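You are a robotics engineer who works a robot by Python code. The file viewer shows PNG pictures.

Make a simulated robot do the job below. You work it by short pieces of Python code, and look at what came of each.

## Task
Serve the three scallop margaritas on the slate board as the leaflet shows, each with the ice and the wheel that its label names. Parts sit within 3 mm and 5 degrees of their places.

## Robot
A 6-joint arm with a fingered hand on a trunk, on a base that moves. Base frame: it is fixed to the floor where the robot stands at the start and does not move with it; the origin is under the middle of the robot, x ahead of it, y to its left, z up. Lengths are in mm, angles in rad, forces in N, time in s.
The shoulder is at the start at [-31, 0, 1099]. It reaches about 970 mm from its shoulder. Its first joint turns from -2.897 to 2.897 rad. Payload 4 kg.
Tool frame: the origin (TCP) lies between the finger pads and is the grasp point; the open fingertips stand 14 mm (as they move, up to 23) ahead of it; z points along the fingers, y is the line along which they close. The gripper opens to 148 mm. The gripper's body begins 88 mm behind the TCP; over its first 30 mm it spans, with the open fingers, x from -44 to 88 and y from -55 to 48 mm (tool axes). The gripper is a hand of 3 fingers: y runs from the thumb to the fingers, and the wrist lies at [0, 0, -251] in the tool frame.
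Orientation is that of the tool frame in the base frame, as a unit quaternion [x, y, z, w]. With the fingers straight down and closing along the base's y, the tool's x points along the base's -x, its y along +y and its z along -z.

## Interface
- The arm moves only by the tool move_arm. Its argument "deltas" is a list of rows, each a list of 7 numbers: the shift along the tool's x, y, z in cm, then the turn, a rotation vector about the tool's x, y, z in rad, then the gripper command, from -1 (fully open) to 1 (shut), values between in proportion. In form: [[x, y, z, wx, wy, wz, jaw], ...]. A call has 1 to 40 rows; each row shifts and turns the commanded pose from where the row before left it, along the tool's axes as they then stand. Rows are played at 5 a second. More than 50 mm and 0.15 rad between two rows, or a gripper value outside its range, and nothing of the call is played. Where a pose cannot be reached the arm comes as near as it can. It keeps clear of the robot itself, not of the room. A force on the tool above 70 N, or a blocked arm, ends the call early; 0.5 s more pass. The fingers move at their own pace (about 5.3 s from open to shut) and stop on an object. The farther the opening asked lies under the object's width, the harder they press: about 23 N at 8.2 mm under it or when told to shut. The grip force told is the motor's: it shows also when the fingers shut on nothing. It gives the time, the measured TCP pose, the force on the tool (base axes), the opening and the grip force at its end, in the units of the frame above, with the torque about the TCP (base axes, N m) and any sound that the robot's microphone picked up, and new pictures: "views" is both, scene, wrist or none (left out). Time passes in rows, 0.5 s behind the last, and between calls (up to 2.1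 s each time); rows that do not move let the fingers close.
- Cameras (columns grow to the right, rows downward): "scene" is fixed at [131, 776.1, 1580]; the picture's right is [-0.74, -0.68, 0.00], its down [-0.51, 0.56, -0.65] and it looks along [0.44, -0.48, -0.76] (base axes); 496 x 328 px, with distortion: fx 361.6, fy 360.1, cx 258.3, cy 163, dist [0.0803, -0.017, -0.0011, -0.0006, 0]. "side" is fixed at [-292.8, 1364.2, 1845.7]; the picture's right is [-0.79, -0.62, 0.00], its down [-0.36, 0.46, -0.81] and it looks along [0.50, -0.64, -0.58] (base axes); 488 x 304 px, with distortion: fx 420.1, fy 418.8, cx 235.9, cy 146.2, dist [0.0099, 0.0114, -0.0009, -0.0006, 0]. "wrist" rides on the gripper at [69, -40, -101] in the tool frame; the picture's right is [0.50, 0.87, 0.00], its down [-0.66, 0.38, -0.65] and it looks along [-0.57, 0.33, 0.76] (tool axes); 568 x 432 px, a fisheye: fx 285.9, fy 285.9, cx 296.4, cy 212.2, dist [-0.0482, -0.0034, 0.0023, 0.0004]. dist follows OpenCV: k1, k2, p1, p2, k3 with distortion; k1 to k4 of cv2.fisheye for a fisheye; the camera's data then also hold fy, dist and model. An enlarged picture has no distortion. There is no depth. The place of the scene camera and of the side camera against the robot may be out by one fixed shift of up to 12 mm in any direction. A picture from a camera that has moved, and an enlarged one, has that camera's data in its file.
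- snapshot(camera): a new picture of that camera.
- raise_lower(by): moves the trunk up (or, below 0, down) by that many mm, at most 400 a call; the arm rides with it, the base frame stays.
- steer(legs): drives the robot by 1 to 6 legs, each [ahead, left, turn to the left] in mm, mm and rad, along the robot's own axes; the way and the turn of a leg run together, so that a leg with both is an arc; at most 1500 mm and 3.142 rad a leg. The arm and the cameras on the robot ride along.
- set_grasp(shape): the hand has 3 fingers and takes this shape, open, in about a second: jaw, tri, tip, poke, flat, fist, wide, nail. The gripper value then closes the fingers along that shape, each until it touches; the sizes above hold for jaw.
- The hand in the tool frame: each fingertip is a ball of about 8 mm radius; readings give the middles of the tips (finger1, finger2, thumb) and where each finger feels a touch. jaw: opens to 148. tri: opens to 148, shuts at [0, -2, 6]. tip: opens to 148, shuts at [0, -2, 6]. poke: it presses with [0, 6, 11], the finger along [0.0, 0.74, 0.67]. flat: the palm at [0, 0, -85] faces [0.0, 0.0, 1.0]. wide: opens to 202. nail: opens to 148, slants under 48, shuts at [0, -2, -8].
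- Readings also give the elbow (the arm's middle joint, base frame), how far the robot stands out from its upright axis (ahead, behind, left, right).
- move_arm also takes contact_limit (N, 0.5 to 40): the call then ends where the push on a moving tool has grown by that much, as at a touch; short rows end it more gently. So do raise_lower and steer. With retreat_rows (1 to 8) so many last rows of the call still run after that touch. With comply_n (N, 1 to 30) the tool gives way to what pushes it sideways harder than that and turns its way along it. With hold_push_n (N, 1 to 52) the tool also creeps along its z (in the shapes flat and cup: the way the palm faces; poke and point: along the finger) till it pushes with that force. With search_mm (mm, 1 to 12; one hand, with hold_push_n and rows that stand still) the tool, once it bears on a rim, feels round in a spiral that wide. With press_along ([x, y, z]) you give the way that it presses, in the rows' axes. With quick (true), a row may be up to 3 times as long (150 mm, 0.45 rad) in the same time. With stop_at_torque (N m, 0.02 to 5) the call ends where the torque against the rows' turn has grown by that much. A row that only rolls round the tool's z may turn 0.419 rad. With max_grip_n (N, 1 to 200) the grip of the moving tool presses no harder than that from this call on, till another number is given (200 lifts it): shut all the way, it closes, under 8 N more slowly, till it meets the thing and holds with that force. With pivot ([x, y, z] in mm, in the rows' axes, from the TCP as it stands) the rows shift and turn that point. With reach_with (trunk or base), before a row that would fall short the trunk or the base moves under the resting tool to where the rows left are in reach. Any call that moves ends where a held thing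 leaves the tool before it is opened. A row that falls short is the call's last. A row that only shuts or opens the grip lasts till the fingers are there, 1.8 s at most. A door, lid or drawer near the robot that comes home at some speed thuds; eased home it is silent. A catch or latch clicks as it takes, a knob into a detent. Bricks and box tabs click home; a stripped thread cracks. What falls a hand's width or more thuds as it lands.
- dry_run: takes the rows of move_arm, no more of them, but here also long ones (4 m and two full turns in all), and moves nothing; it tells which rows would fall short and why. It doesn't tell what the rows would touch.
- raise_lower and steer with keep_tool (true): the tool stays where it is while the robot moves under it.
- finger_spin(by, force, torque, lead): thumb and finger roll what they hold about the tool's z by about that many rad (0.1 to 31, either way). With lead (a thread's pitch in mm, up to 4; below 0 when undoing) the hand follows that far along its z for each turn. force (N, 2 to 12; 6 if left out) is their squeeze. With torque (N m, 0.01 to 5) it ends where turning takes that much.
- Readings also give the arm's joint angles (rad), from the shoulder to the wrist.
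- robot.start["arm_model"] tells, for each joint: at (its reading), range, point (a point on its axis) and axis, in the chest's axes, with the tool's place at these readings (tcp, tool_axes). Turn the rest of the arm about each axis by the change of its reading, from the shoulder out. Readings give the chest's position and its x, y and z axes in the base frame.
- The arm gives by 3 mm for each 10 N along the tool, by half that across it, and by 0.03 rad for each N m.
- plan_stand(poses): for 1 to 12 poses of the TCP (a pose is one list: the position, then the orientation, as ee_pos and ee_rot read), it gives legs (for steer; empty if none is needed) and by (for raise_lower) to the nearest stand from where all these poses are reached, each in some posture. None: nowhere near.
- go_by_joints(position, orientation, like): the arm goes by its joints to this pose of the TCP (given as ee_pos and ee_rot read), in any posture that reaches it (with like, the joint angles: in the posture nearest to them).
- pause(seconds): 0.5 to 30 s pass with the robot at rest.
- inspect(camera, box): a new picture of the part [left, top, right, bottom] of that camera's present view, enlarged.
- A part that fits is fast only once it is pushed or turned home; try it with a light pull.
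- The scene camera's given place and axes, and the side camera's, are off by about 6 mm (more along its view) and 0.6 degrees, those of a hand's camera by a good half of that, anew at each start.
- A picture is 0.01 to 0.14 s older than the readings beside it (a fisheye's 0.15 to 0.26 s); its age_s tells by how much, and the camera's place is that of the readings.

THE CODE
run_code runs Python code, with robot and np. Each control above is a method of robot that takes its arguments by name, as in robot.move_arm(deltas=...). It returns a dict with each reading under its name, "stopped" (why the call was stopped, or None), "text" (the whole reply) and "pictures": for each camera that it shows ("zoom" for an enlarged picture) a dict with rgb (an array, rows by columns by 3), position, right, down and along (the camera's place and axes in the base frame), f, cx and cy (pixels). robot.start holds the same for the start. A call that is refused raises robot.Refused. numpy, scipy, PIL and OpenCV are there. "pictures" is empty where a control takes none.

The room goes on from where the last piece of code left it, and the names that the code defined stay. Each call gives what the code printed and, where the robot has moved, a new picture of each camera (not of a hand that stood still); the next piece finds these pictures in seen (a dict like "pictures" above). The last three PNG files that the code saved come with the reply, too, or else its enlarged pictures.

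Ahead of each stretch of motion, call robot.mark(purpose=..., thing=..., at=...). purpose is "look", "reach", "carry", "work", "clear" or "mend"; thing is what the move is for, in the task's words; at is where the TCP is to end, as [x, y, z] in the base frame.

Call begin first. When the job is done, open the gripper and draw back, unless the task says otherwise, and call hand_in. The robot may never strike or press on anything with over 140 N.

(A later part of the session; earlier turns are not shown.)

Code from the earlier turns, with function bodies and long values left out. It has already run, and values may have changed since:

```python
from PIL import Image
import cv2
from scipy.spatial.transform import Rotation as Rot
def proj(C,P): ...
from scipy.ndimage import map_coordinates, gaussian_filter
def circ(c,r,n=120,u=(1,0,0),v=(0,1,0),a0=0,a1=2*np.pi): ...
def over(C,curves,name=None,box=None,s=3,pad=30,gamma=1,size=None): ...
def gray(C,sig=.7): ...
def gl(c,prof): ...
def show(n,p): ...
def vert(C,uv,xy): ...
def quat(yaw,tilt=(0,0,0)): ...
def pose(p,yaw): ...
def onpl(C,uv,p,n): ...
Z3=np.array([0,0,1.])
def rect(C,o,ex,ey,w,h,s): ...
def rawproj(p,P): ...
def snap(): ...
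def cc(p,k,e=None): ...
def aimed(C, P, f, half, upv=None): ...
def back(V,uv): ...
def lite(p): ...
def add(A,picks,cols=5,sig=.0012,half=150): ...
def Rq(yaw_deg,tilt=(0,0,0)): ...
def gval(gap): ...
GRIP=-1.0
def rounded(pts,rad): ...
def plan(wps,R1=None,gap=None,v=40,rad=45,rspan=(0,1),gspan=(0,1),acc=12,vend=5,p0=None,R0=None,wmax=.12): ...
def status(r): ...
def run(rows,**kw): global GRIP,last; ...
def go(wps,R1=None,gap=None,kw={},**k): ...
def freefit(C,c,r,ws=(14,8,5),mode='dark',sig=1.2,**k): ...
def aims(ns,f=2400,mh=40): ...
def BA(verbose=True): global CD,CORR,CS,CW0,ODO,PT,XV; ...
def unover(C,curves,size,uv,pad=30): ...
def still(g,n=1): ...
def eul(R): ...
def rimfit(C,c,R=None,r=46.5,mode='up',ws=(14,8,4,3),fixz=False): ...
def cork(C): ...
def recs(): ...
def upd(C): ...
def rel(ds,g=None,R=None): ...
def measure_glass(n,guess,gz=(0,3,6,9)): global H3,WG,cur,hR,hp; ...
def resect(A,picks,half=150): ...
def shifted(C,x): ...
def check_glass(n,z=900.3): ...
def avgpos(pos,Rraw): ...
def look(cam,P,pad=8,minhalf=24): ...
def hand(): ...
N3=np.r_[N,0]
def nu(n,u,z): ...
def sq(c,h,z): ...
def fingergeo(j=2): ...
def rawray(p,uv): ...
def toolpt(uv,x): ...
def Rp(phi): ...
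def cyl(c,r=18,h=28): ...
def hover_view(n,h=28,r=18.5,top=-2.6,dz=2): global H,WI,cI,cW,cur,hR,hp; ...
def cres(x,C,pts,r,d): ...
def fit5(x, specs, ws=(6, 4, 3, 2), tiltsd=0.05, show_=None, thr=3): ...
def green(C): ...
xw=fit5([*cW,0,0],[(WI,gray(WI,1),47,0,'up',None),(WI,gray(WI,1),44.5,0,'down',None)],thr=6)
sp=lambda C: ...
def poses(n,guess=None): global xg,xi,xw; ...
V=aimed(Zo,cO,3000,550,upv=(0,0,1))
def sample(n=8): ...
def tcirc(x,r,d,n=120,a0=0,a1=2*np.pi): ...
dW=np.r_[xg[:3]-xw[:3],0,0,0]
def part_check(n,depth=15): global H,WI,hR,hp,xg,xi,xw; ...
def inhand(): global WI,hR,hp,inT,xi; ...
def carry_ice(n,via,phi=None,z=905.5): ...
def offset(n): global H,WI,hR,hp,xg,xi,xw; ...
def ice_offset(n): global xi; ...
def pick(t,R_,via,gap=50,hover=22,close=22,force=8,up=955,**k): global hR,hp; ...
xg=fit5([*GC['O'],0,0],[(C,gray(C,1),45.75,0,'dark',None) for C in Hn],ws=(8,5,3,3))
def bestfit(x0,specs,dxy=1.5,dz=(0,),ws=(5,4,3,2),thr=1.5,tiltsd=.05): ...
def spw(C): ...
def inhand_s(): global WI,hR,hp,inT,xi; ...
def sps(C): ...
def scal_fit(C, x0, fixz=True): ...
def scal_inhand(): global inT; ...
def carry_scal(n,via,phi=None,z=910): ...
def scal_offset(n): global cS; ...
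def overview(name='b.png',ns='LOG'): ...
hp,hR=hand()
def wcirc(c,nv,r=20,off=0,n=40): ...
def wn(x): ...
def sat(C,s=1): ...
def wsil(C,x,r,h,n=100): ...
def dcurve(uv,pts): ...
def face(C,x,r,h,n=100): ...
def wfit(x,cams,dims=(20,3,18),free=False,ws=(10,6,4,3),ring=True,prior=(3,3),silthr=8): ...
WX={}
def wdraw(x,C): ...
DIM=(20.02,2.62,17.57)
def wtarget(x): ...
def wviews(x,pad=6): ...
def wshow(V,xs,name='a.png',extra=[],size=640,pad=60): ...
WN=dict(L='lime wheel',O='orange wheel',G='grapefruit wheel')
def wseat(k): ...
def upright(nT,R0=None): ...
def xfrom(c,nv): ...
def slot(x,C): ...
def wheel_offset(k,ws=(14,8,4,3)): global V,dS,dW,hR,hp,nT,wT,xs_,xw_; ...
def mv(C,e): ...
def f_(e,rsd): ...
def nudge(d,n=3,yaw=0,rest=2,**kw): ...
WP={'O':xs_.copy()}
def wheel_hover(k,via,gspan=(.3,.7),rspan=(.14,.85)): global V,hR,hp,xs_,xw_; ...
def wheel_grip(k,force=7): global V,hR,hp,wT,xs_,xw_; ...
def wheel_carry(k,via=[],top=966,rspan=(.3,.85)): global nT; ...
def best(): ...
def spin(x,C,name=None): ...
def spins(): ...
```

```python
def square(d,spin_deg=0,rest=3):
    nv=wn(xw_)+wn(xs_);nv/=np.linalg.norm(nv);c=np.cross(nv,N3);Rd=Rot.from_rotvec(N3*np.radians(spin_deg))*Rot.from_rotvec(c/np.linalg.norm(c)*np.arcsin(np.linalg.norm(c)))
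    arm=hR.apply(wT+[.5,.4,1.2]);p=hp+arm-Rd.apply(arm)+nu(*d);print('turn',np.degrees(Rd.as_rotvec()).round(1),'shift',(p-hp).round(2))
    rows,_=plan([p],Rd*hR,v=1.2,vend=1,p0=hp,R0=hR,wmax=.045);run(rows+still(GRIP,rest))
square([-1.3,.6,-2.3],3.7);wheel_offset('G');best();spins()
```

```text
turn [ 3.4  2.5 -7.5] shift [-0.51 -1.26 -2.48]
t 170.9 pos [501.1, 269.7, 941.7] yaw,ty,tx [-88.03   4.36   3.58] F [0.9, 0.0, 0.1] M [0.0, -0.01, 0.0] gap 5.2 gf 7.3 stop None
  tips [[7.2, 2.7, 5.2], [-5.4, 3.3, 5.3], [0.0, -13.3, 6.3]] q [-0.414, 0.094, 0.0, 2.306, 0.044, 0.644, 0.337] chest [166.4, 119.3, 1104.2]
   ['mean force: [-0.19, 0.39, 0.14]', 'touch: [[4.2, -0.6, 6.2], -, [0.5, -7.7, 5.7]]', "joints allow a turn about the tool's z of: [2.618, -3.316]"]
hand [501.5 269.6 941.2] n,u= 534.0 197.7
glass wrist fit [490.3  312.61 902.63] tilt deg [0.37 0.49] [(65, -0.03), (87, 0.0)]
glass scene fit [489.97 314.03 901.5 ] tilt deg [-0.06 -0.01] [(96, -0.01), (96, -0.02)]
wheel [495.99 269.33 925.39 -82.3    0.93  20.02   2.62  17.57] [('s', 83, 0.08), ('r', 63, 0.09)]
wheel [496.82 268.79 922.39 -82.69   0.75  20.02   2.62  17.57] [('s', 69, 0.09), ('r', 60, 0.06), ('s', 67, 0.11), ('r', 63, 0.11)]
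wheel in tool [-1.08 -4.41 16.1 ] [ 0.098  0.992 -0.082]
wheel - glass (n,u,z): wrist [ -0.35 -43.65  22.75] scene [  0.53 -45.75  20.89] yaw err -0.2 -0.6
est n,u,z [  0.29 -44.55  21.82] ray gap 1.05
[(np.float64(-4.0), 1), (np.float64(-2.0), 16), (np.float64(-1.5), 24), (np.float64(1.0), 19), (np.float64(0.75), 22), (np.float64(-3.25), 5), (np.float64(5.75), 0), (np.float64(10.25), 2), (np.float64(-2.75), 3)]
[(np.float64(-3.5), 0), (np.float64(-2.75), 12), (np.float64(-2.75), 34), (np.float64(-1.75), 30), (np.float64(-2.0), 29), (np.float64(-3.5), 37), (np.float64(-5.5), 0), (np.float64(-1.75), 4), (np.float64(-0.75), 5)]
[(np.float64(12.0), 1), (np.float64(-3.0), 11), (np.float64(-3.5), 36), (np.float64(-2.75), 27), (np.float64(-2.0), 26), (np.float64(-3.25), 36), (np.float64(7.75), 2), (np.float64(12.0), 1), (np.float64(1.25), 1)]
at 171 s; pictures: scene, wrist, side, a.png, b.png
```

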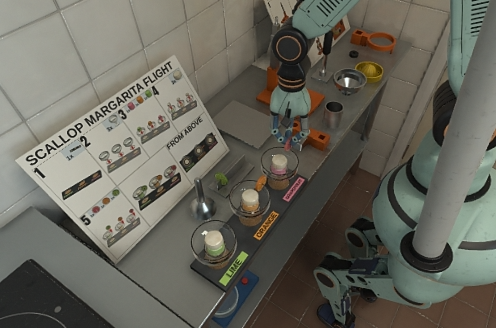

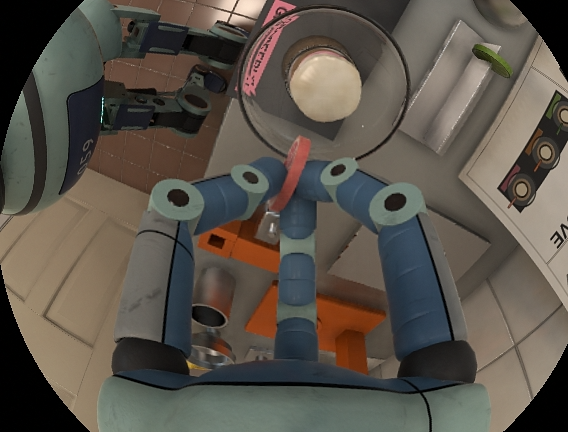

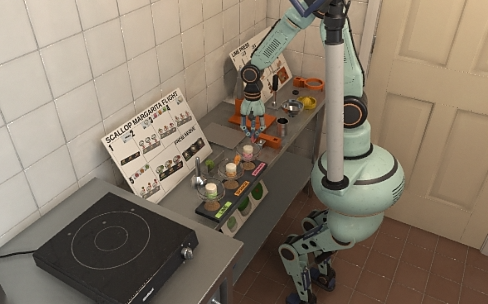

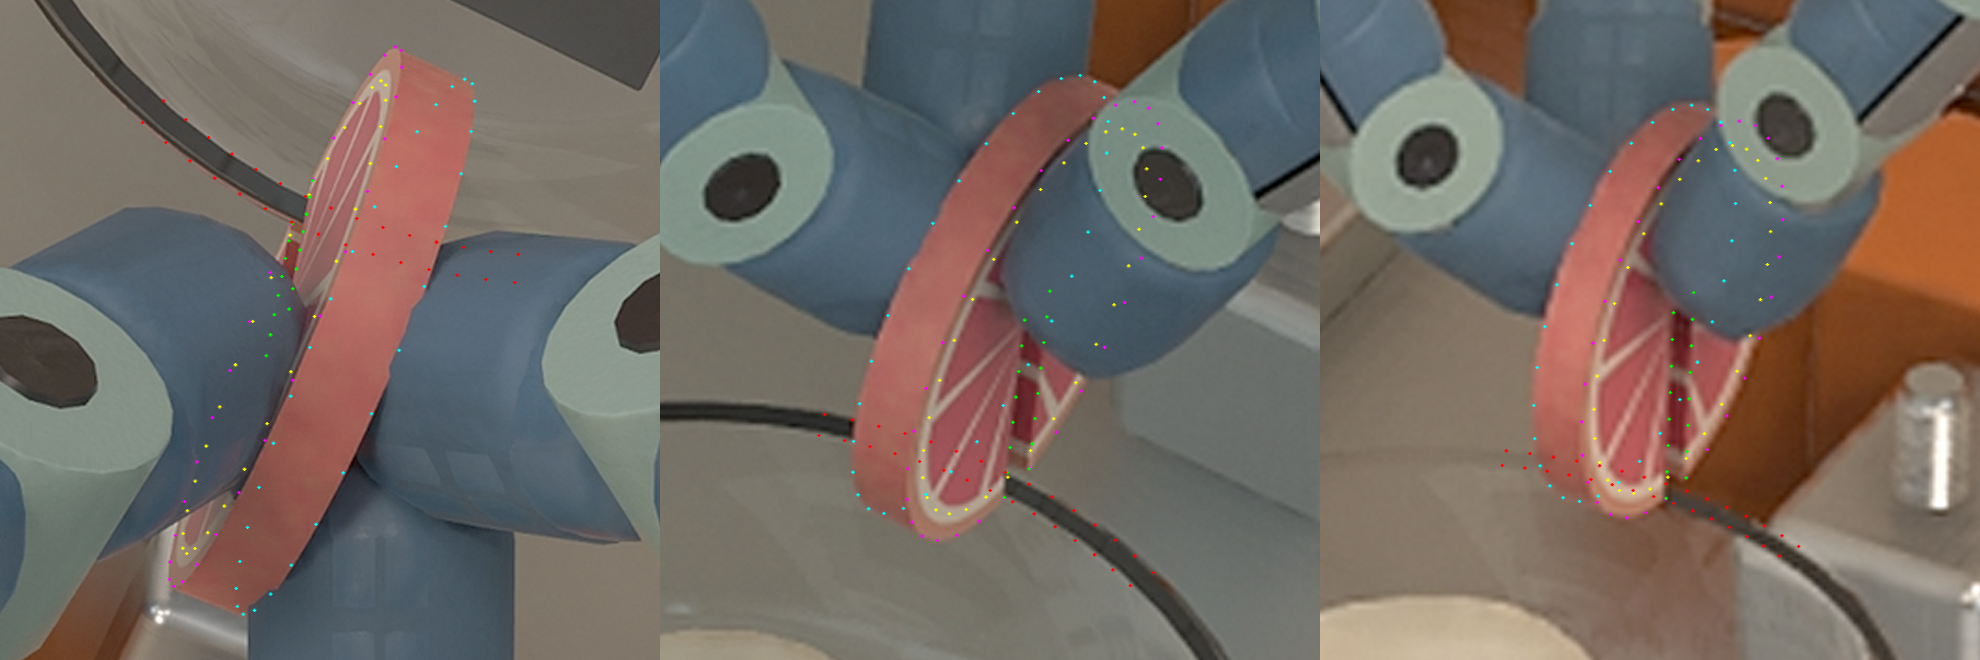

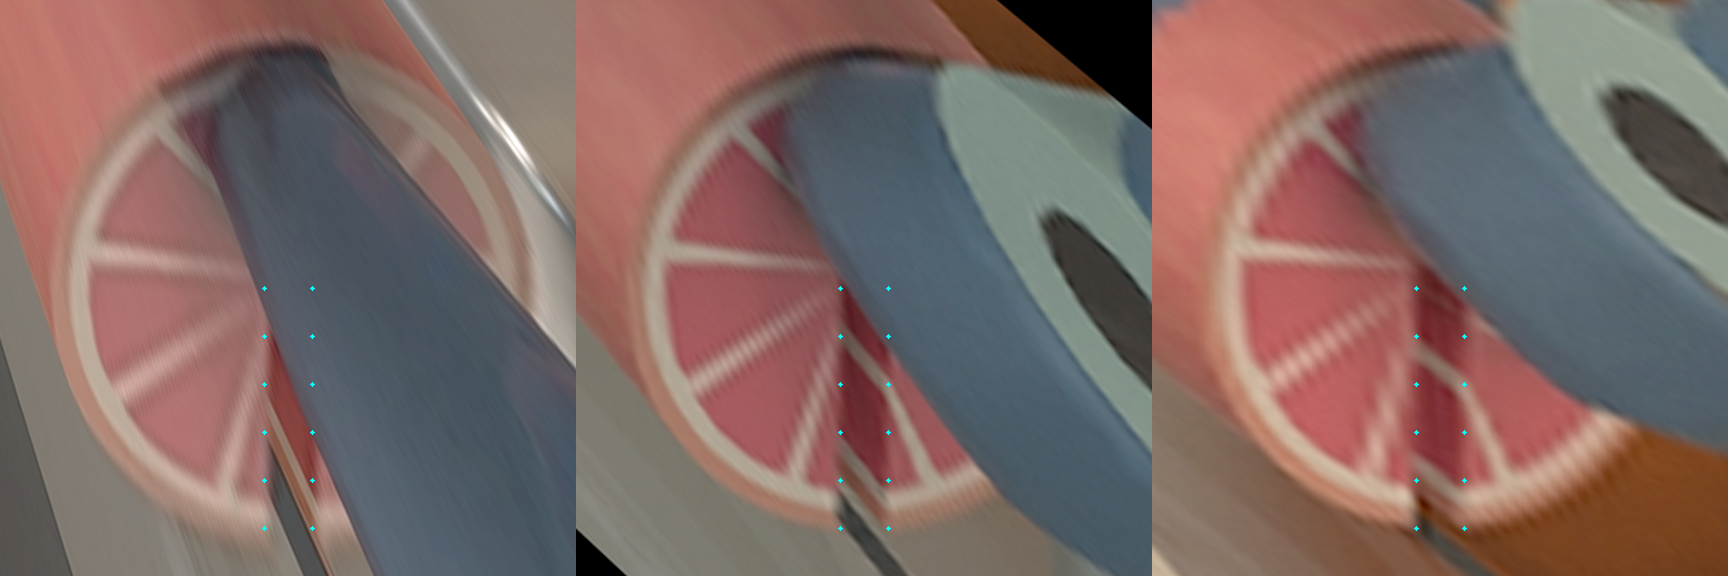

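```python
nudge([-.6,-.8,-.2],n=2,rest=2);wheel_offset('G');best()
```

```text
t 171.8 pos [499.5, 267.6, 939.7] yaw,ty,tx [-88.03   4.36   3.58] F [0.0, -0.1, 0.2] M [-0.03, 0.0, 0.02] gap 5.2 gf 6.6 stop None
  tips [[7.2, 2.7, 5.2], [-5.4, 3.3, 5.3], [0.0, -13.3, 6.3]] q [-0.412, 0.093, 0.0, 2.311, 0.044, 0.642, 0.335] chest [166.4, 119.3, 1104.1]
   ['mean force: [0.15, 0.24, 0.3]', 'touch: [[3.5, 0.2, 6.3], -, [1.2, -7.8, 5.1]]', "joints allow a turn about the tool's z of: [2.618, -3.316]"]
hand [499.4 267.9 940.2] n,u= 531.7 196.3
glass wrist fit [489.38 312.14 901.64] tilt deg [0.04 0.41] [(64, -0.05), (86, 0.02)]
glass scene fit [489.92 314.09 901.59] tilt deg [-0.07 -0.04] [(96, -0.0), (97, -0.0)]
wheel [493.82 267.61 924.32 -82.35   0.96  20.02   2.62  17.57] [('s', 84, 0.09), ('r', 59, 0.09)]
wheel [495.46 267.71 922.33 -82.74   0.77  20.02   2.62  17.57] [('s', 69, 0.08), ('r', 60, 0.05), ('s', 69, 0.1), ('r', 64, 0.14)]
wheel in tool [-1.15 -4.44 16.19] [ 0.098  0.992 -0.082]
wheel - glass (n,u,z): wrist [ -1.75 -44.71  22.68] scene [ -0.93 -46.7   20.74] yaw err -0.3 -0.7
est n,u,z [ -1.14 -45.56  21.71] ray gap 0.9
at 172 s; pictures: scene, wrist, side, a.png
```

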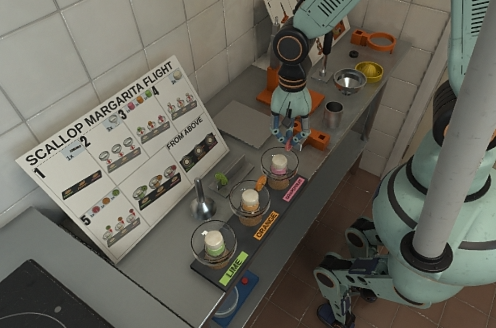

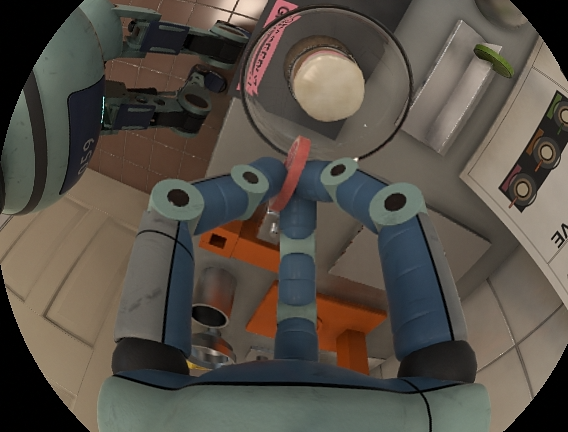

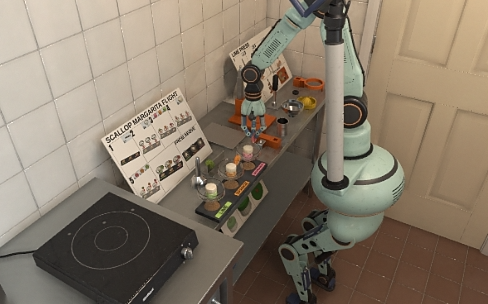

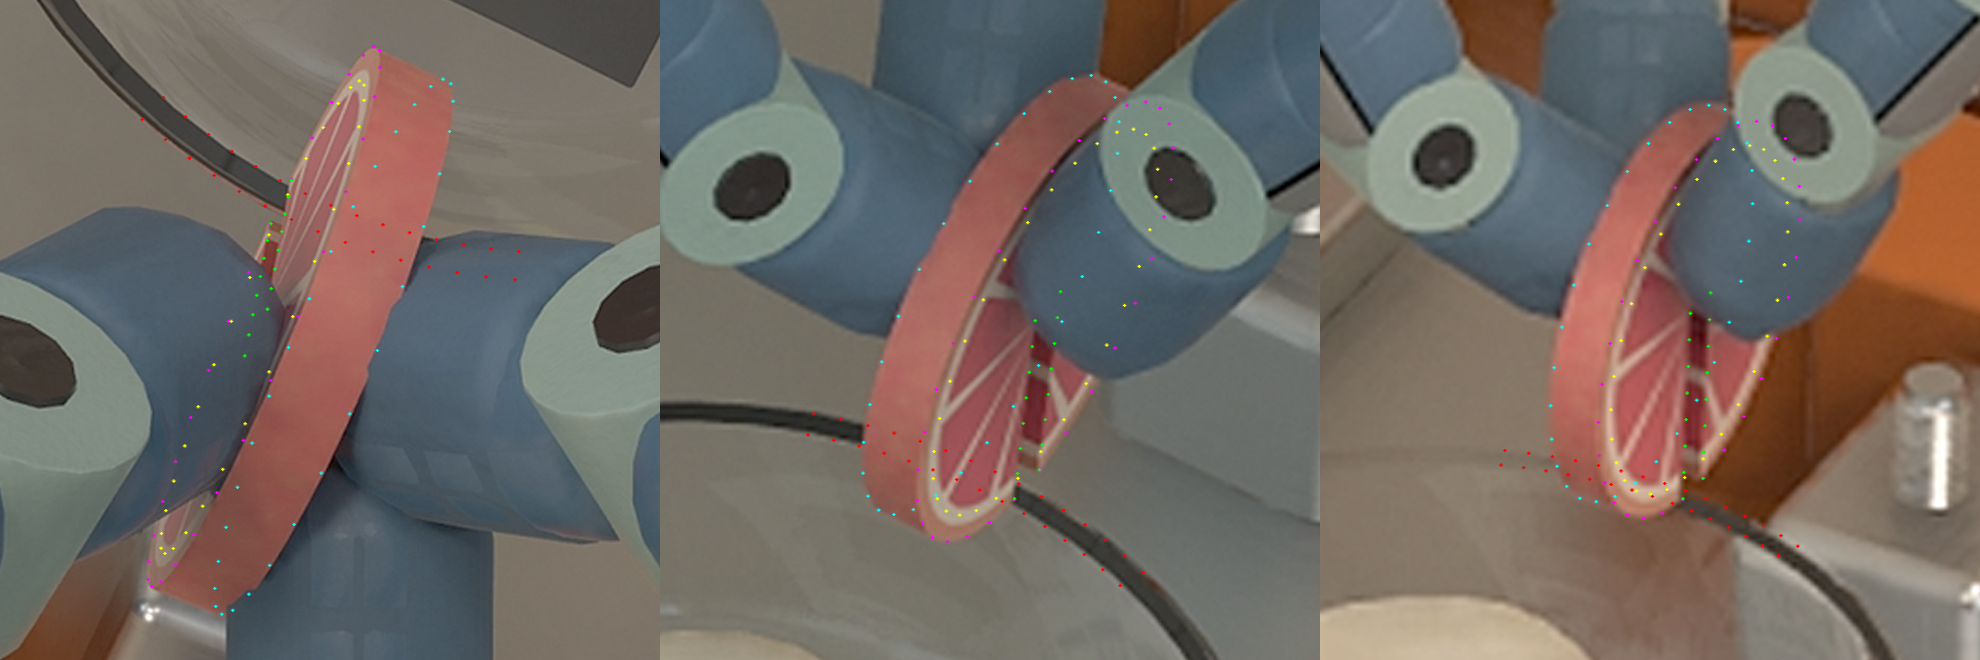

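```python
run(rel([[0,0,-d] for d in (.9,.9,.9,1.2,1.8,2.5,3,3.2,3,2.2,1.3,.8,.6,.5,.4,.4)]),contact_limit=1.2);wheel_offset('G');best()
```

```text
t 173.6 pos [500.2, 269.3, 936.5] yaw,ty,tx [-88.03   4.36   3.58] F [0.6, 0.1, 1.0] M [-0.02, -0.03, -0.01] gap 4.9 gf 6.8 stop stopped in row 6: the force on the tool changed by as much as was asked; the commanded pose now lies on the row's line, as far along as the tool got
  tips [[7.2, 2.7, 5.2], [-5.4, 3.3, 5.3], [0.0, -13.3, 6.3]] q [-0.412, 0.103, 0.0, 2.309, 0.044, 0.632, 0.335] chest [166.4, 119.3, 1104.1]
   ['touch: [[3.8, 0.4, 6.3], -, [0.4, -7.2, 6.4]]', "joints allow a turn about the tool's z of: [2.618, -3.316]", "stopped in row 6: the force on the tool changed by as much as was asked; the commanded pose now lies on the row's line, as far along as the tool got"]
hand [501.  269.8 936.5] n,u= 533.5 198.0
glass wrist fit [490.02 313.41 901.55] tilt deg [0.03 0.1 ] [(55, -0.0), (87, 0.01)]
glass scene fit [490.01 314.06 901.46] tilt deg [-0.08 -0.05] [(96, -0.03), (96, -0.01)]
wheel [495.5  269.4  921.05 -82.76   0.4   20.02   2.62  17.57] [('s', 82, 0.08), ('r', 62, 0.1)]
wheel [496.31 268.15 918.9  -83.36   0.33  20.02   2.62  17.57] [('s', 72, 0.06), ('r', 60, 0.07), ('s', 64, 0.11), ('r', 65, 0.14)]
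wheel in tool [-1.23 -4.33 15.79] [ 0.089  0.993 -0.074]
wheel - glass (n,u,z): wrist [ -0.65 -44.35  19.5 ] scene [ -0.1  -46.35  17.44] yaw err -0.7 -1.3
est n,u,z [ -0.18 -45.2   18.47] ray gap 0.85
at 174 s; pictures: scene, wrist, side, a.png
```

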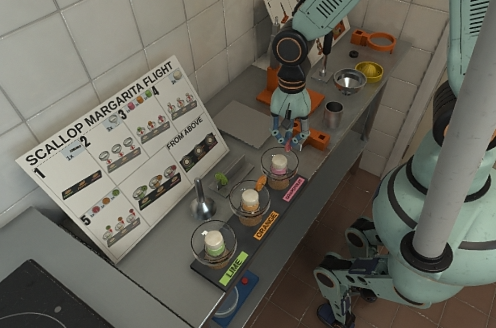

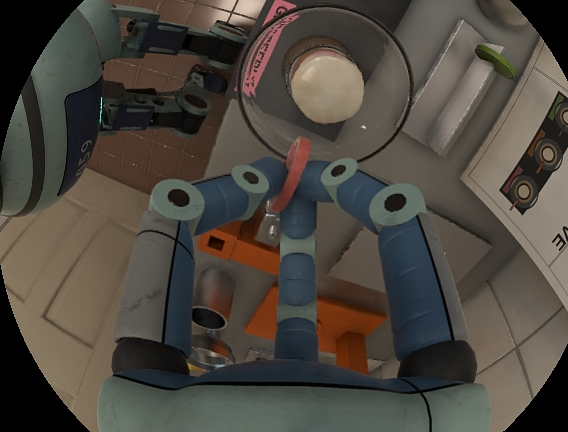

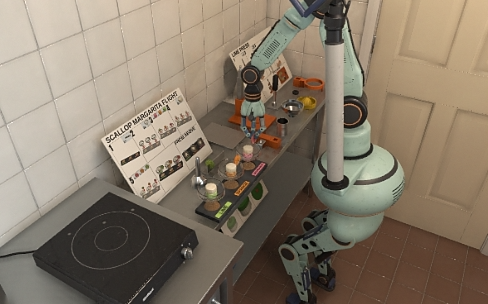

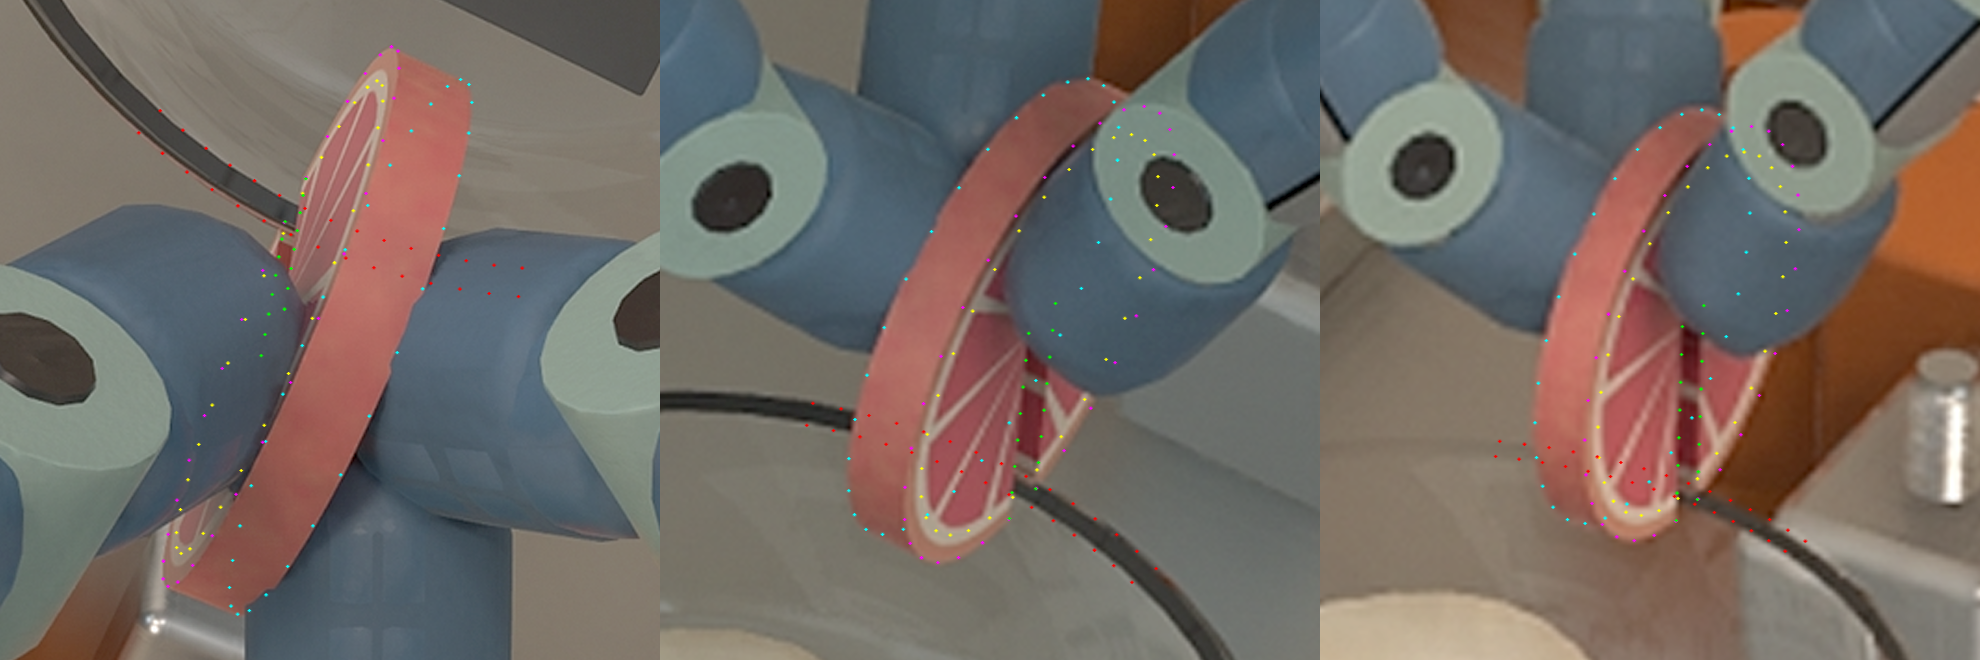

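```python
def mouth(name='a.png'):
    ims=[]
    for c,x,g in zip(('wrist','scene','side'),[xw_,xs_,xs_],[xw,xg,xg]):
        m=x[:3]-[0,0,19.9];C=look(c,np.array([m]),minhalf=30 if c=='wrist' else 12)
        nv=wn(x);a=np.cross(Z3,nv);a/=np.linalg.norm(a);b=np.cross(nv,a);s=np.sign((C['position']-x[:3])@nv);c0=x[:3]+s*2.6*nv
        im=rect(C,c0-s*10*a-8*b,s*a,-b,20,20,30);im=(255*(im/255.)**.7).astype(np.uint8)
        for d in (-2,2):
            for z in range(8,22,2): cv2.circle(im,(int((10+d)*30),int((z-8)*30)),2,(0,255,255),-1)
        top=over(C,[circ(m,7,4)],size=600,pad=4,gamma=.7);ims.append(np.vstack([top,im]))
    Image.fromarray(np.hstack(ims)).save(name)
mouth();spins()
```

```text
[(np.float64(-6.75), 1), (np.float64(-1.0), 15), (np.float64(-0.5), 26), (np.float64(2.5), 21), (np.float64(2.25), 24), (np.float64(-5.0), 5), (np.float64(-12.0), 0), (np.float64(10.75), 2), (np.float64(-1.0), 4)]
[(np.float64(6.5), 0), (np.float64(-1.75), 12), (np.float64(-1.5), 35), (np.float64(-0.75), 29), (np.float64(-1.0), 30), (np.float64(-2.5), 37), (np.float64(-11.75), 0), (np.float64(-5.5), 4), (np.float64(2.0), 5)]
[(np.float64(12.0), 2), (np.float64(-1.75), 12), (np.float64(-2.0), 36), (np.float64(-1.0), 27), (np.float64(-1.25), 25), (np.float64(-2.5), 38), (np.float64(10.75), 1), (np.float64(7.5), 1), (np.float64(-5.5), 1)]
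at 174 s; pictures: a.png, b.png
```

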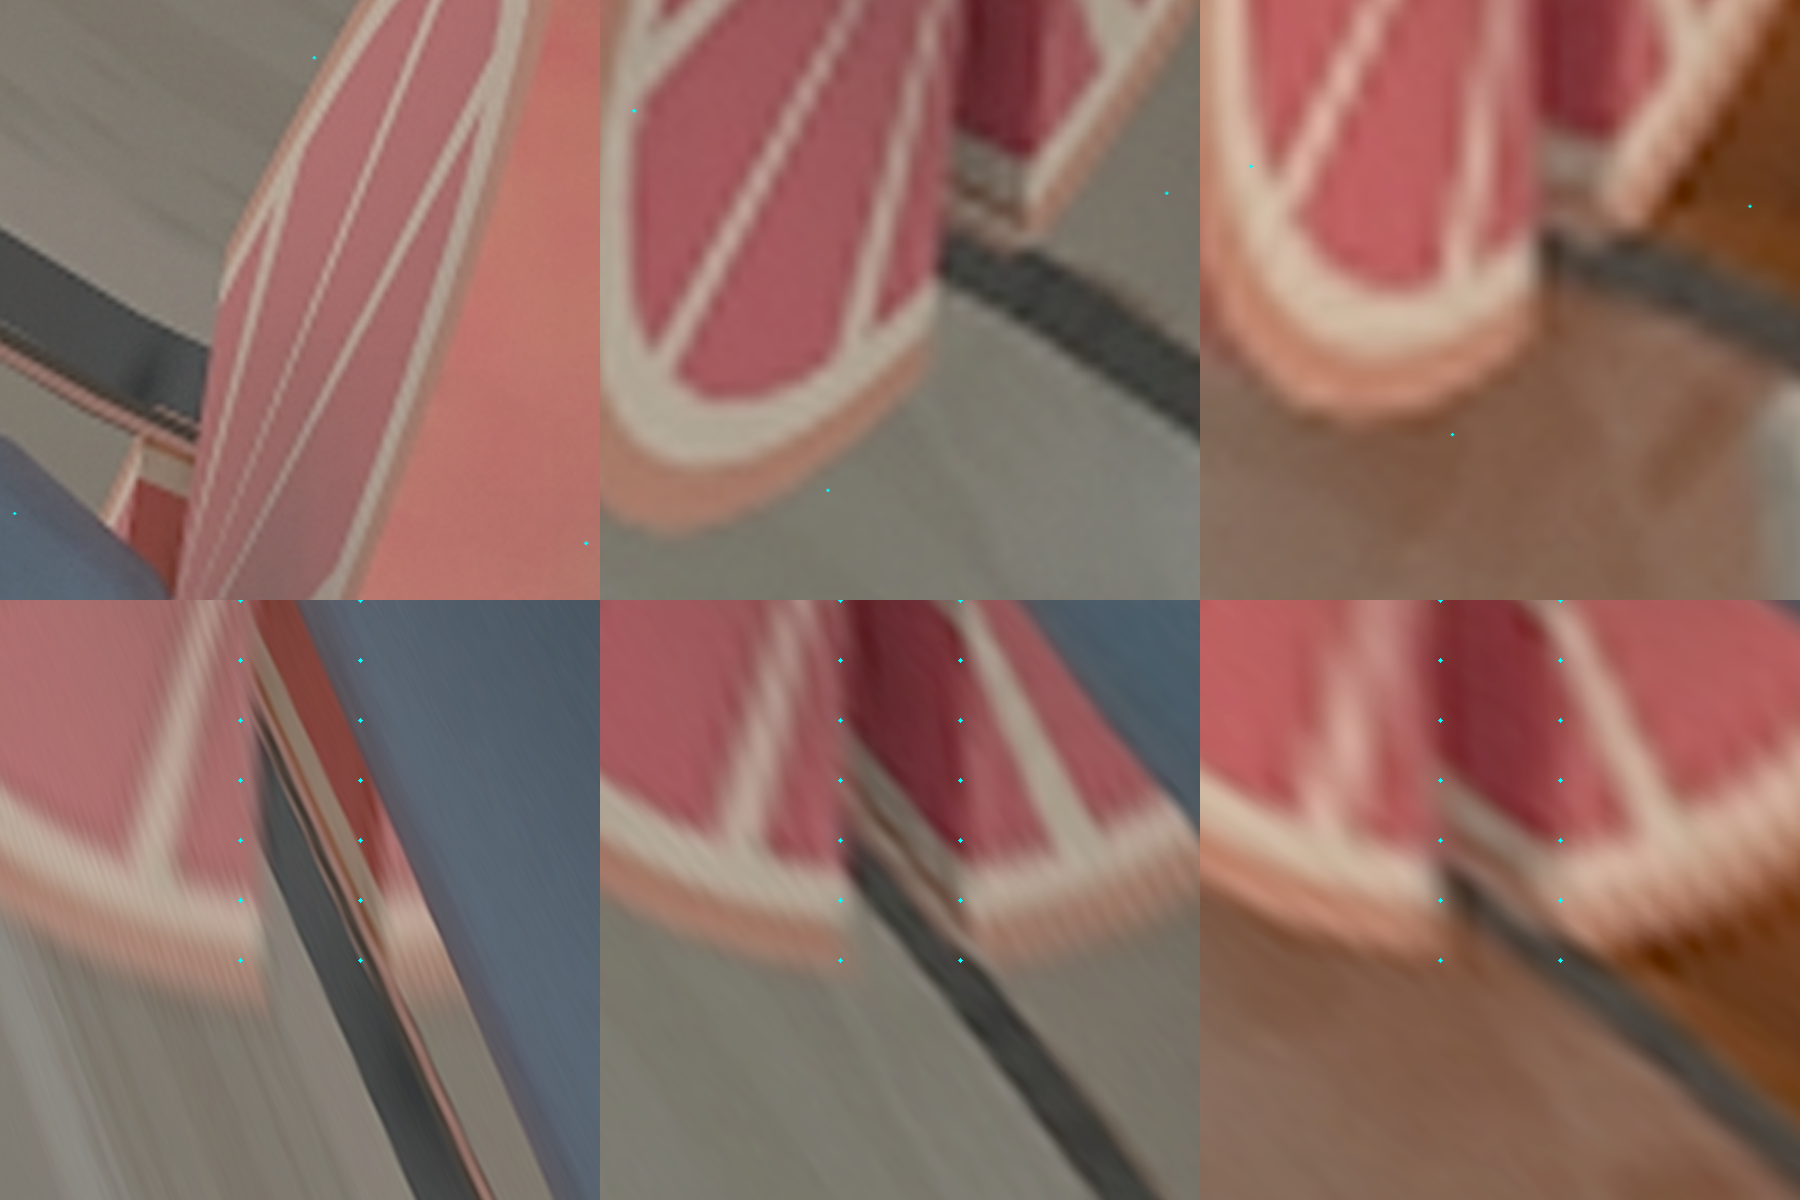

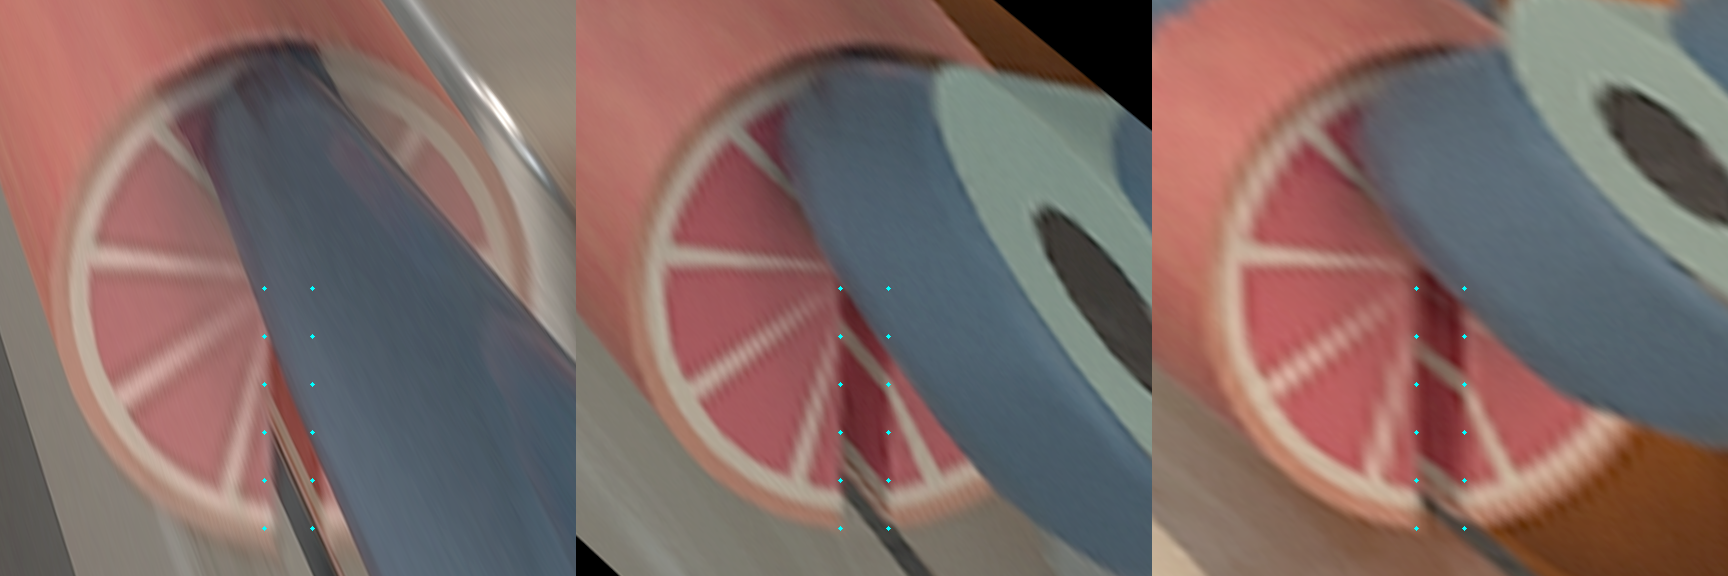

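```python
run(rel([nu(-.1,-.4,0),nu(-.1,-.35,0)]+[[0,0,-d] for d in (.5,.7,.9,1.2,1.5,1.6)])+still(GRIP,1),contact_limit=1.5);wheel_offset('G');best()
```

```text
t 175.7 pos [499.3, 267.5, 929.9] yaw,ty,tx [-88.03   4.36   3.58] F [0.2, -0.3, -0.4] M [-0.01, -0.01, 0.0] gap 4.8 gf 7.0 stop None
  tips [[7.2, 2.7, 5.2], [-5.4, 3.3, 5.3], [0.0, -13.3, 6.3]] q [-0.407, 0.119, 0.0, 2.318, 0.045, 0.609, 0.326] chest [166.3, 119.3, 1104.1]
   ['touch: [[3.8, 0.2, 5.7], -, [0.7, -7.2, 6.4]]', "joints allow a turn about the tool's z of: [2.618, -3.316]"]
hand [500.2 267.  929.8] n,u= 532.3 195.2
glass wrist fit [489.2  312.21 901.27] tilt deg [0.02 0.05] [(51, 0.01), (87, 0.0)]
glass scene fit [489.99 314.07 901.46] tilt deg [-0.1  -0.05] [(97, -0.04), (95, -0.01)]
wheel [494.81 266.59 913.97 -82.79   0.56  20.02   2.62  17.57] [('s', 81, 0.08), ('r', 56, 0.08)]
wheel [496.05 267.02 911.76 -83.11   0.51  20.02   2.62  17.57] [('s', 68, 0.1), ('r', 57, 0.09), ('s', 68, 0.12), ('r', 62, 0.09)]
wheel in tool [-1.21 -4.24 16.11] [ 0.089  0.993 -0.077]
wheel - glass (n,u,z): wrist [ -0.75 -45.96  12.7 ] scene [ -0.5  -47.44  10.3 ] yaw err -0.7 -1.1
est n,u,z [ -0.42 -46.55  11.5 ] ray gap 0.14
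at 176 s; pictures: scene, wrist, side, a.png
```

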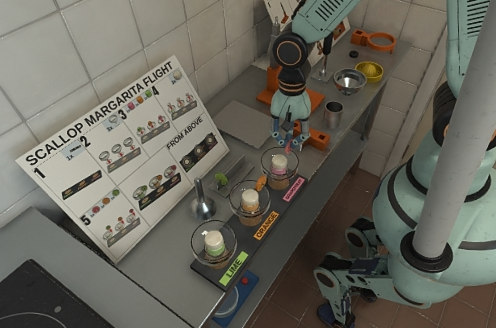

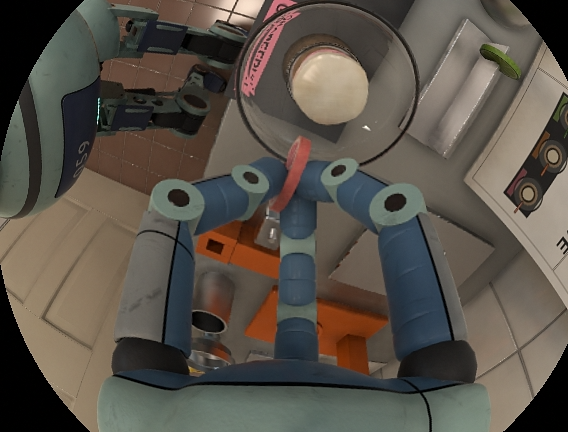

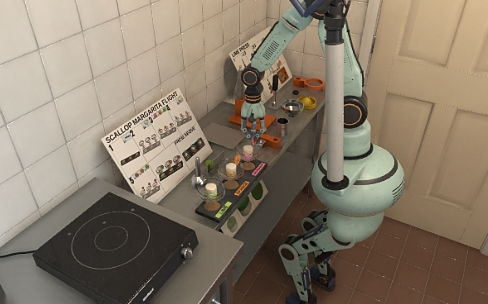

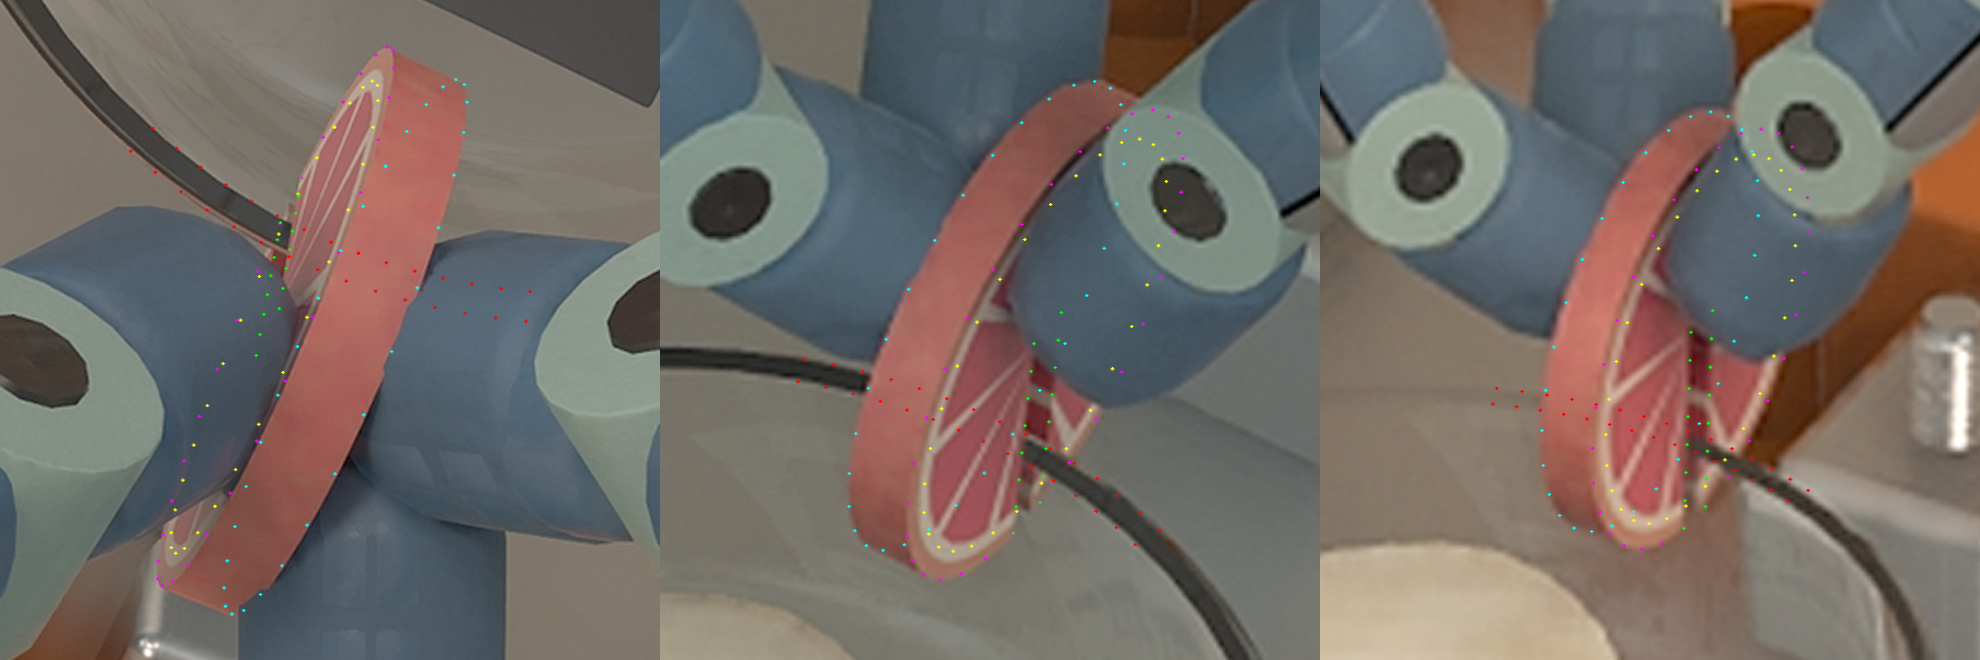

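```python
run(rel([nu(0,.2,-2.3),nu(0,.15,-3.2)]+[[0,0,-d] for d in (2.8,1.8,1.1,.7,.5,.5,.4,.4)]),contact_limit=1.2);wheel_offset('G');best()
```

```text
t 177.8 pos [500.1, 268.1, 917.2] yaw,ty,tx [-88.03   4.36   3.58] F [0.3, 0.5, 0.5] M [0.02, -0.03, -0.01] gap 4.8 gf 6.9 stop None
  tips [[7.2, 2.7, 5.2], [-5.4, 3.3, 5.3], [0.0, -13.3, 6.3]] q [-0.407, 0.148, 0.0, 2.325, 0.049, 0.571, 0.325] chest [166.4, 119.3, 1104.1]
   ['touch: [[4.0, 0.0, 6.0], -, [0.2, -7.3, 6.4]]', "joints allow a turn about the tool's z of: [2.618, -3.316]"]
hand [500.9 268.4 917.5] n,u= 533.2 196.6
glass wrist fit [490.15 312.93 902.33] tilt deg [-0.14  0.07] [(46, 0.0), (80, 0.02)]
glass scene fit [489.95 314.19 901.51] tilt deg [ 0.03 -0.06] [(88, -0.01), (93, -0.0)]
wheel [495.53 268.02 901.59 -82.73   0.68  20.02   2.62  17.57] [('s', 83, 0.08), ('r', 64, 0.11)]
wheel [496.01 268.32 899.47 -81.83   0.95  20.02   2.62  17.57] [('s', 69, 0.15), ('r', 59, 0.13), ('s', 69, 0.13), ('r', 62, 0.28)]
wheel in tool [-1.25 -4.21 16.17] [ 0.088  0.993 -0.078]
wheel - glass (n,u,z): wrist [ -0.88 -45.22  -0.74] scene [ -0.34 -46.28  -2.04] yaw err -0.7 0.2
est n,u,z [ -0.41 -45.6   -1.39] ray gap 0.33
at 178 s; pictures: scene, wrist, side, a.png
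```

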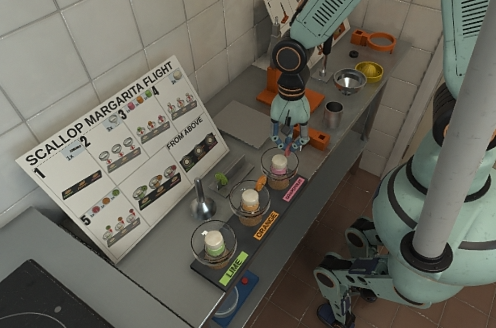

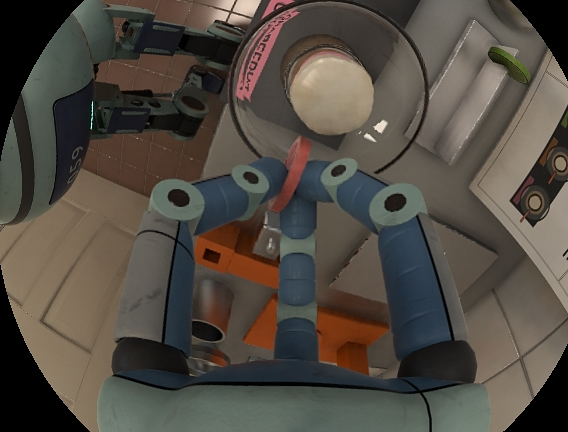

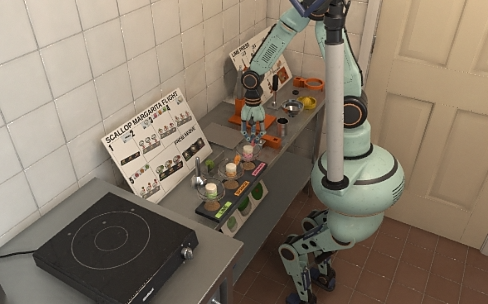

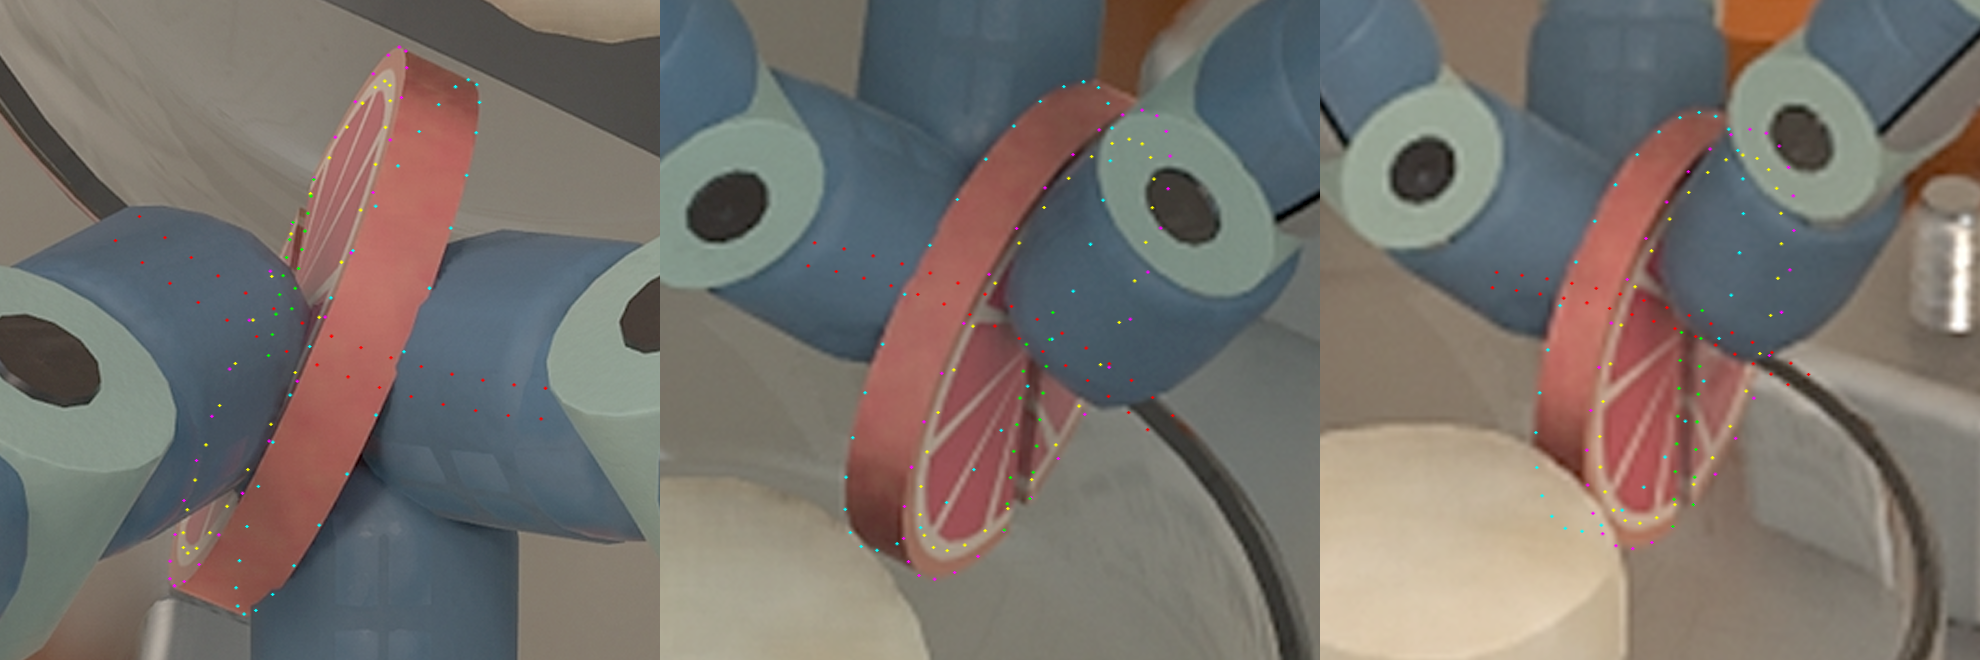

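```python
robot.mark(purpose='clear',thing='grapefruit wheel',at=[float(a) for a in hp])
run(still(gval(30),1));wheel_offset('G');best();spins()
```

```text
t 179.1 pos [500.1, 268.1, 917.3] yaw,ty,tx [-88.03   4.36   3.58] F [-0.7, 0.3, 0.5] M [0.0, 0.04, 0.01] gap 29.9 gf 0.1 stop None
  tips [[19.6, 10.7, 5.7], [-18.6, 11.7, 6.3], [0.5, -22.8, 6.0]] q [-0.407, 0.148, 0.0, 2.325, 0.049, 0.571, 0.325] chest [166.4, 119.3, 1104.1]
   ['mean force: [0.18, -0.06, 0.05]', "joints allow a turn about the tool's z of: [2.618, -3.316]"]
hand [500.9 268.4 917.6] n,u= 533.2 196.6
glass wrist fit [490.19 312.97 902.25] tilt deg [-0.24  0.08] [(47, -0.01), (87, 0.0)]
glass scene fit [490.   314.13 901.39] tilt deg [ 0.08 -0.02] [(90, -0.0), (92, 0.0)]
wheel [494.94 268.09 902.05 -83.68   0.57  20.02   2.62  17.57] [('s', 99, 0.1), ('r', 95, 0.12)]
wheel [495.12 268.28 899.87 -83.91   0.26  20.02   2.62  17.57] [('s', 78, 0.07), ('r', 84, 0.07), ('s', 60, 0.17), ('r', 78, 0.12)]
wheel in tool [-1.13 -4.83 15.85] [ 0.072  0.994 -0.077]
wheel - glass (n,u,z): wrist [ -1.5  -45.1   -0.19] scene [ -1.27 -46.12  -1.53] yaw err -1.6 -1.9
est n,u,z [ -1.18 -45.46  -0.86] ray gap 0.27
[(np.float64(-2.25), 15), (np.float64(-1.5), 23), (np.float64(0.25), 26), (np.float64(3.25), 20), (np.float64(3.25), 22), (np.float64(-8.5), 15), (np.float64(-6.75), 12), (np.float64(-7.25), 10), (np.float64(-4.5), 9)]
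[(np.float64(-3.0), 20), (np.float64(-2.0), 29), (np.float64(-0.75), 36), (np.float64(0.5), 29), (np.float64(0.5), 27), (np.float64(-6.75), 16), (np.float64(-4.25), 16), (np.float64(-4.0), 19), (np.float64(-4.0), 14)]
[(np.float64(-3.0), 23), (np.float64(-1.25), 34), (np.float64(0.0), 41), (np.float64(1.0), 28), (np.float64(1.0), 20), (np.float64(-6.5), 17), (np.float64(-1.75), 14), (np.float64(-8.5), 5), (np.float64(-4.25), 13)]
at 179 s; pictures: scene, wrist, side, a.png, b.png
```

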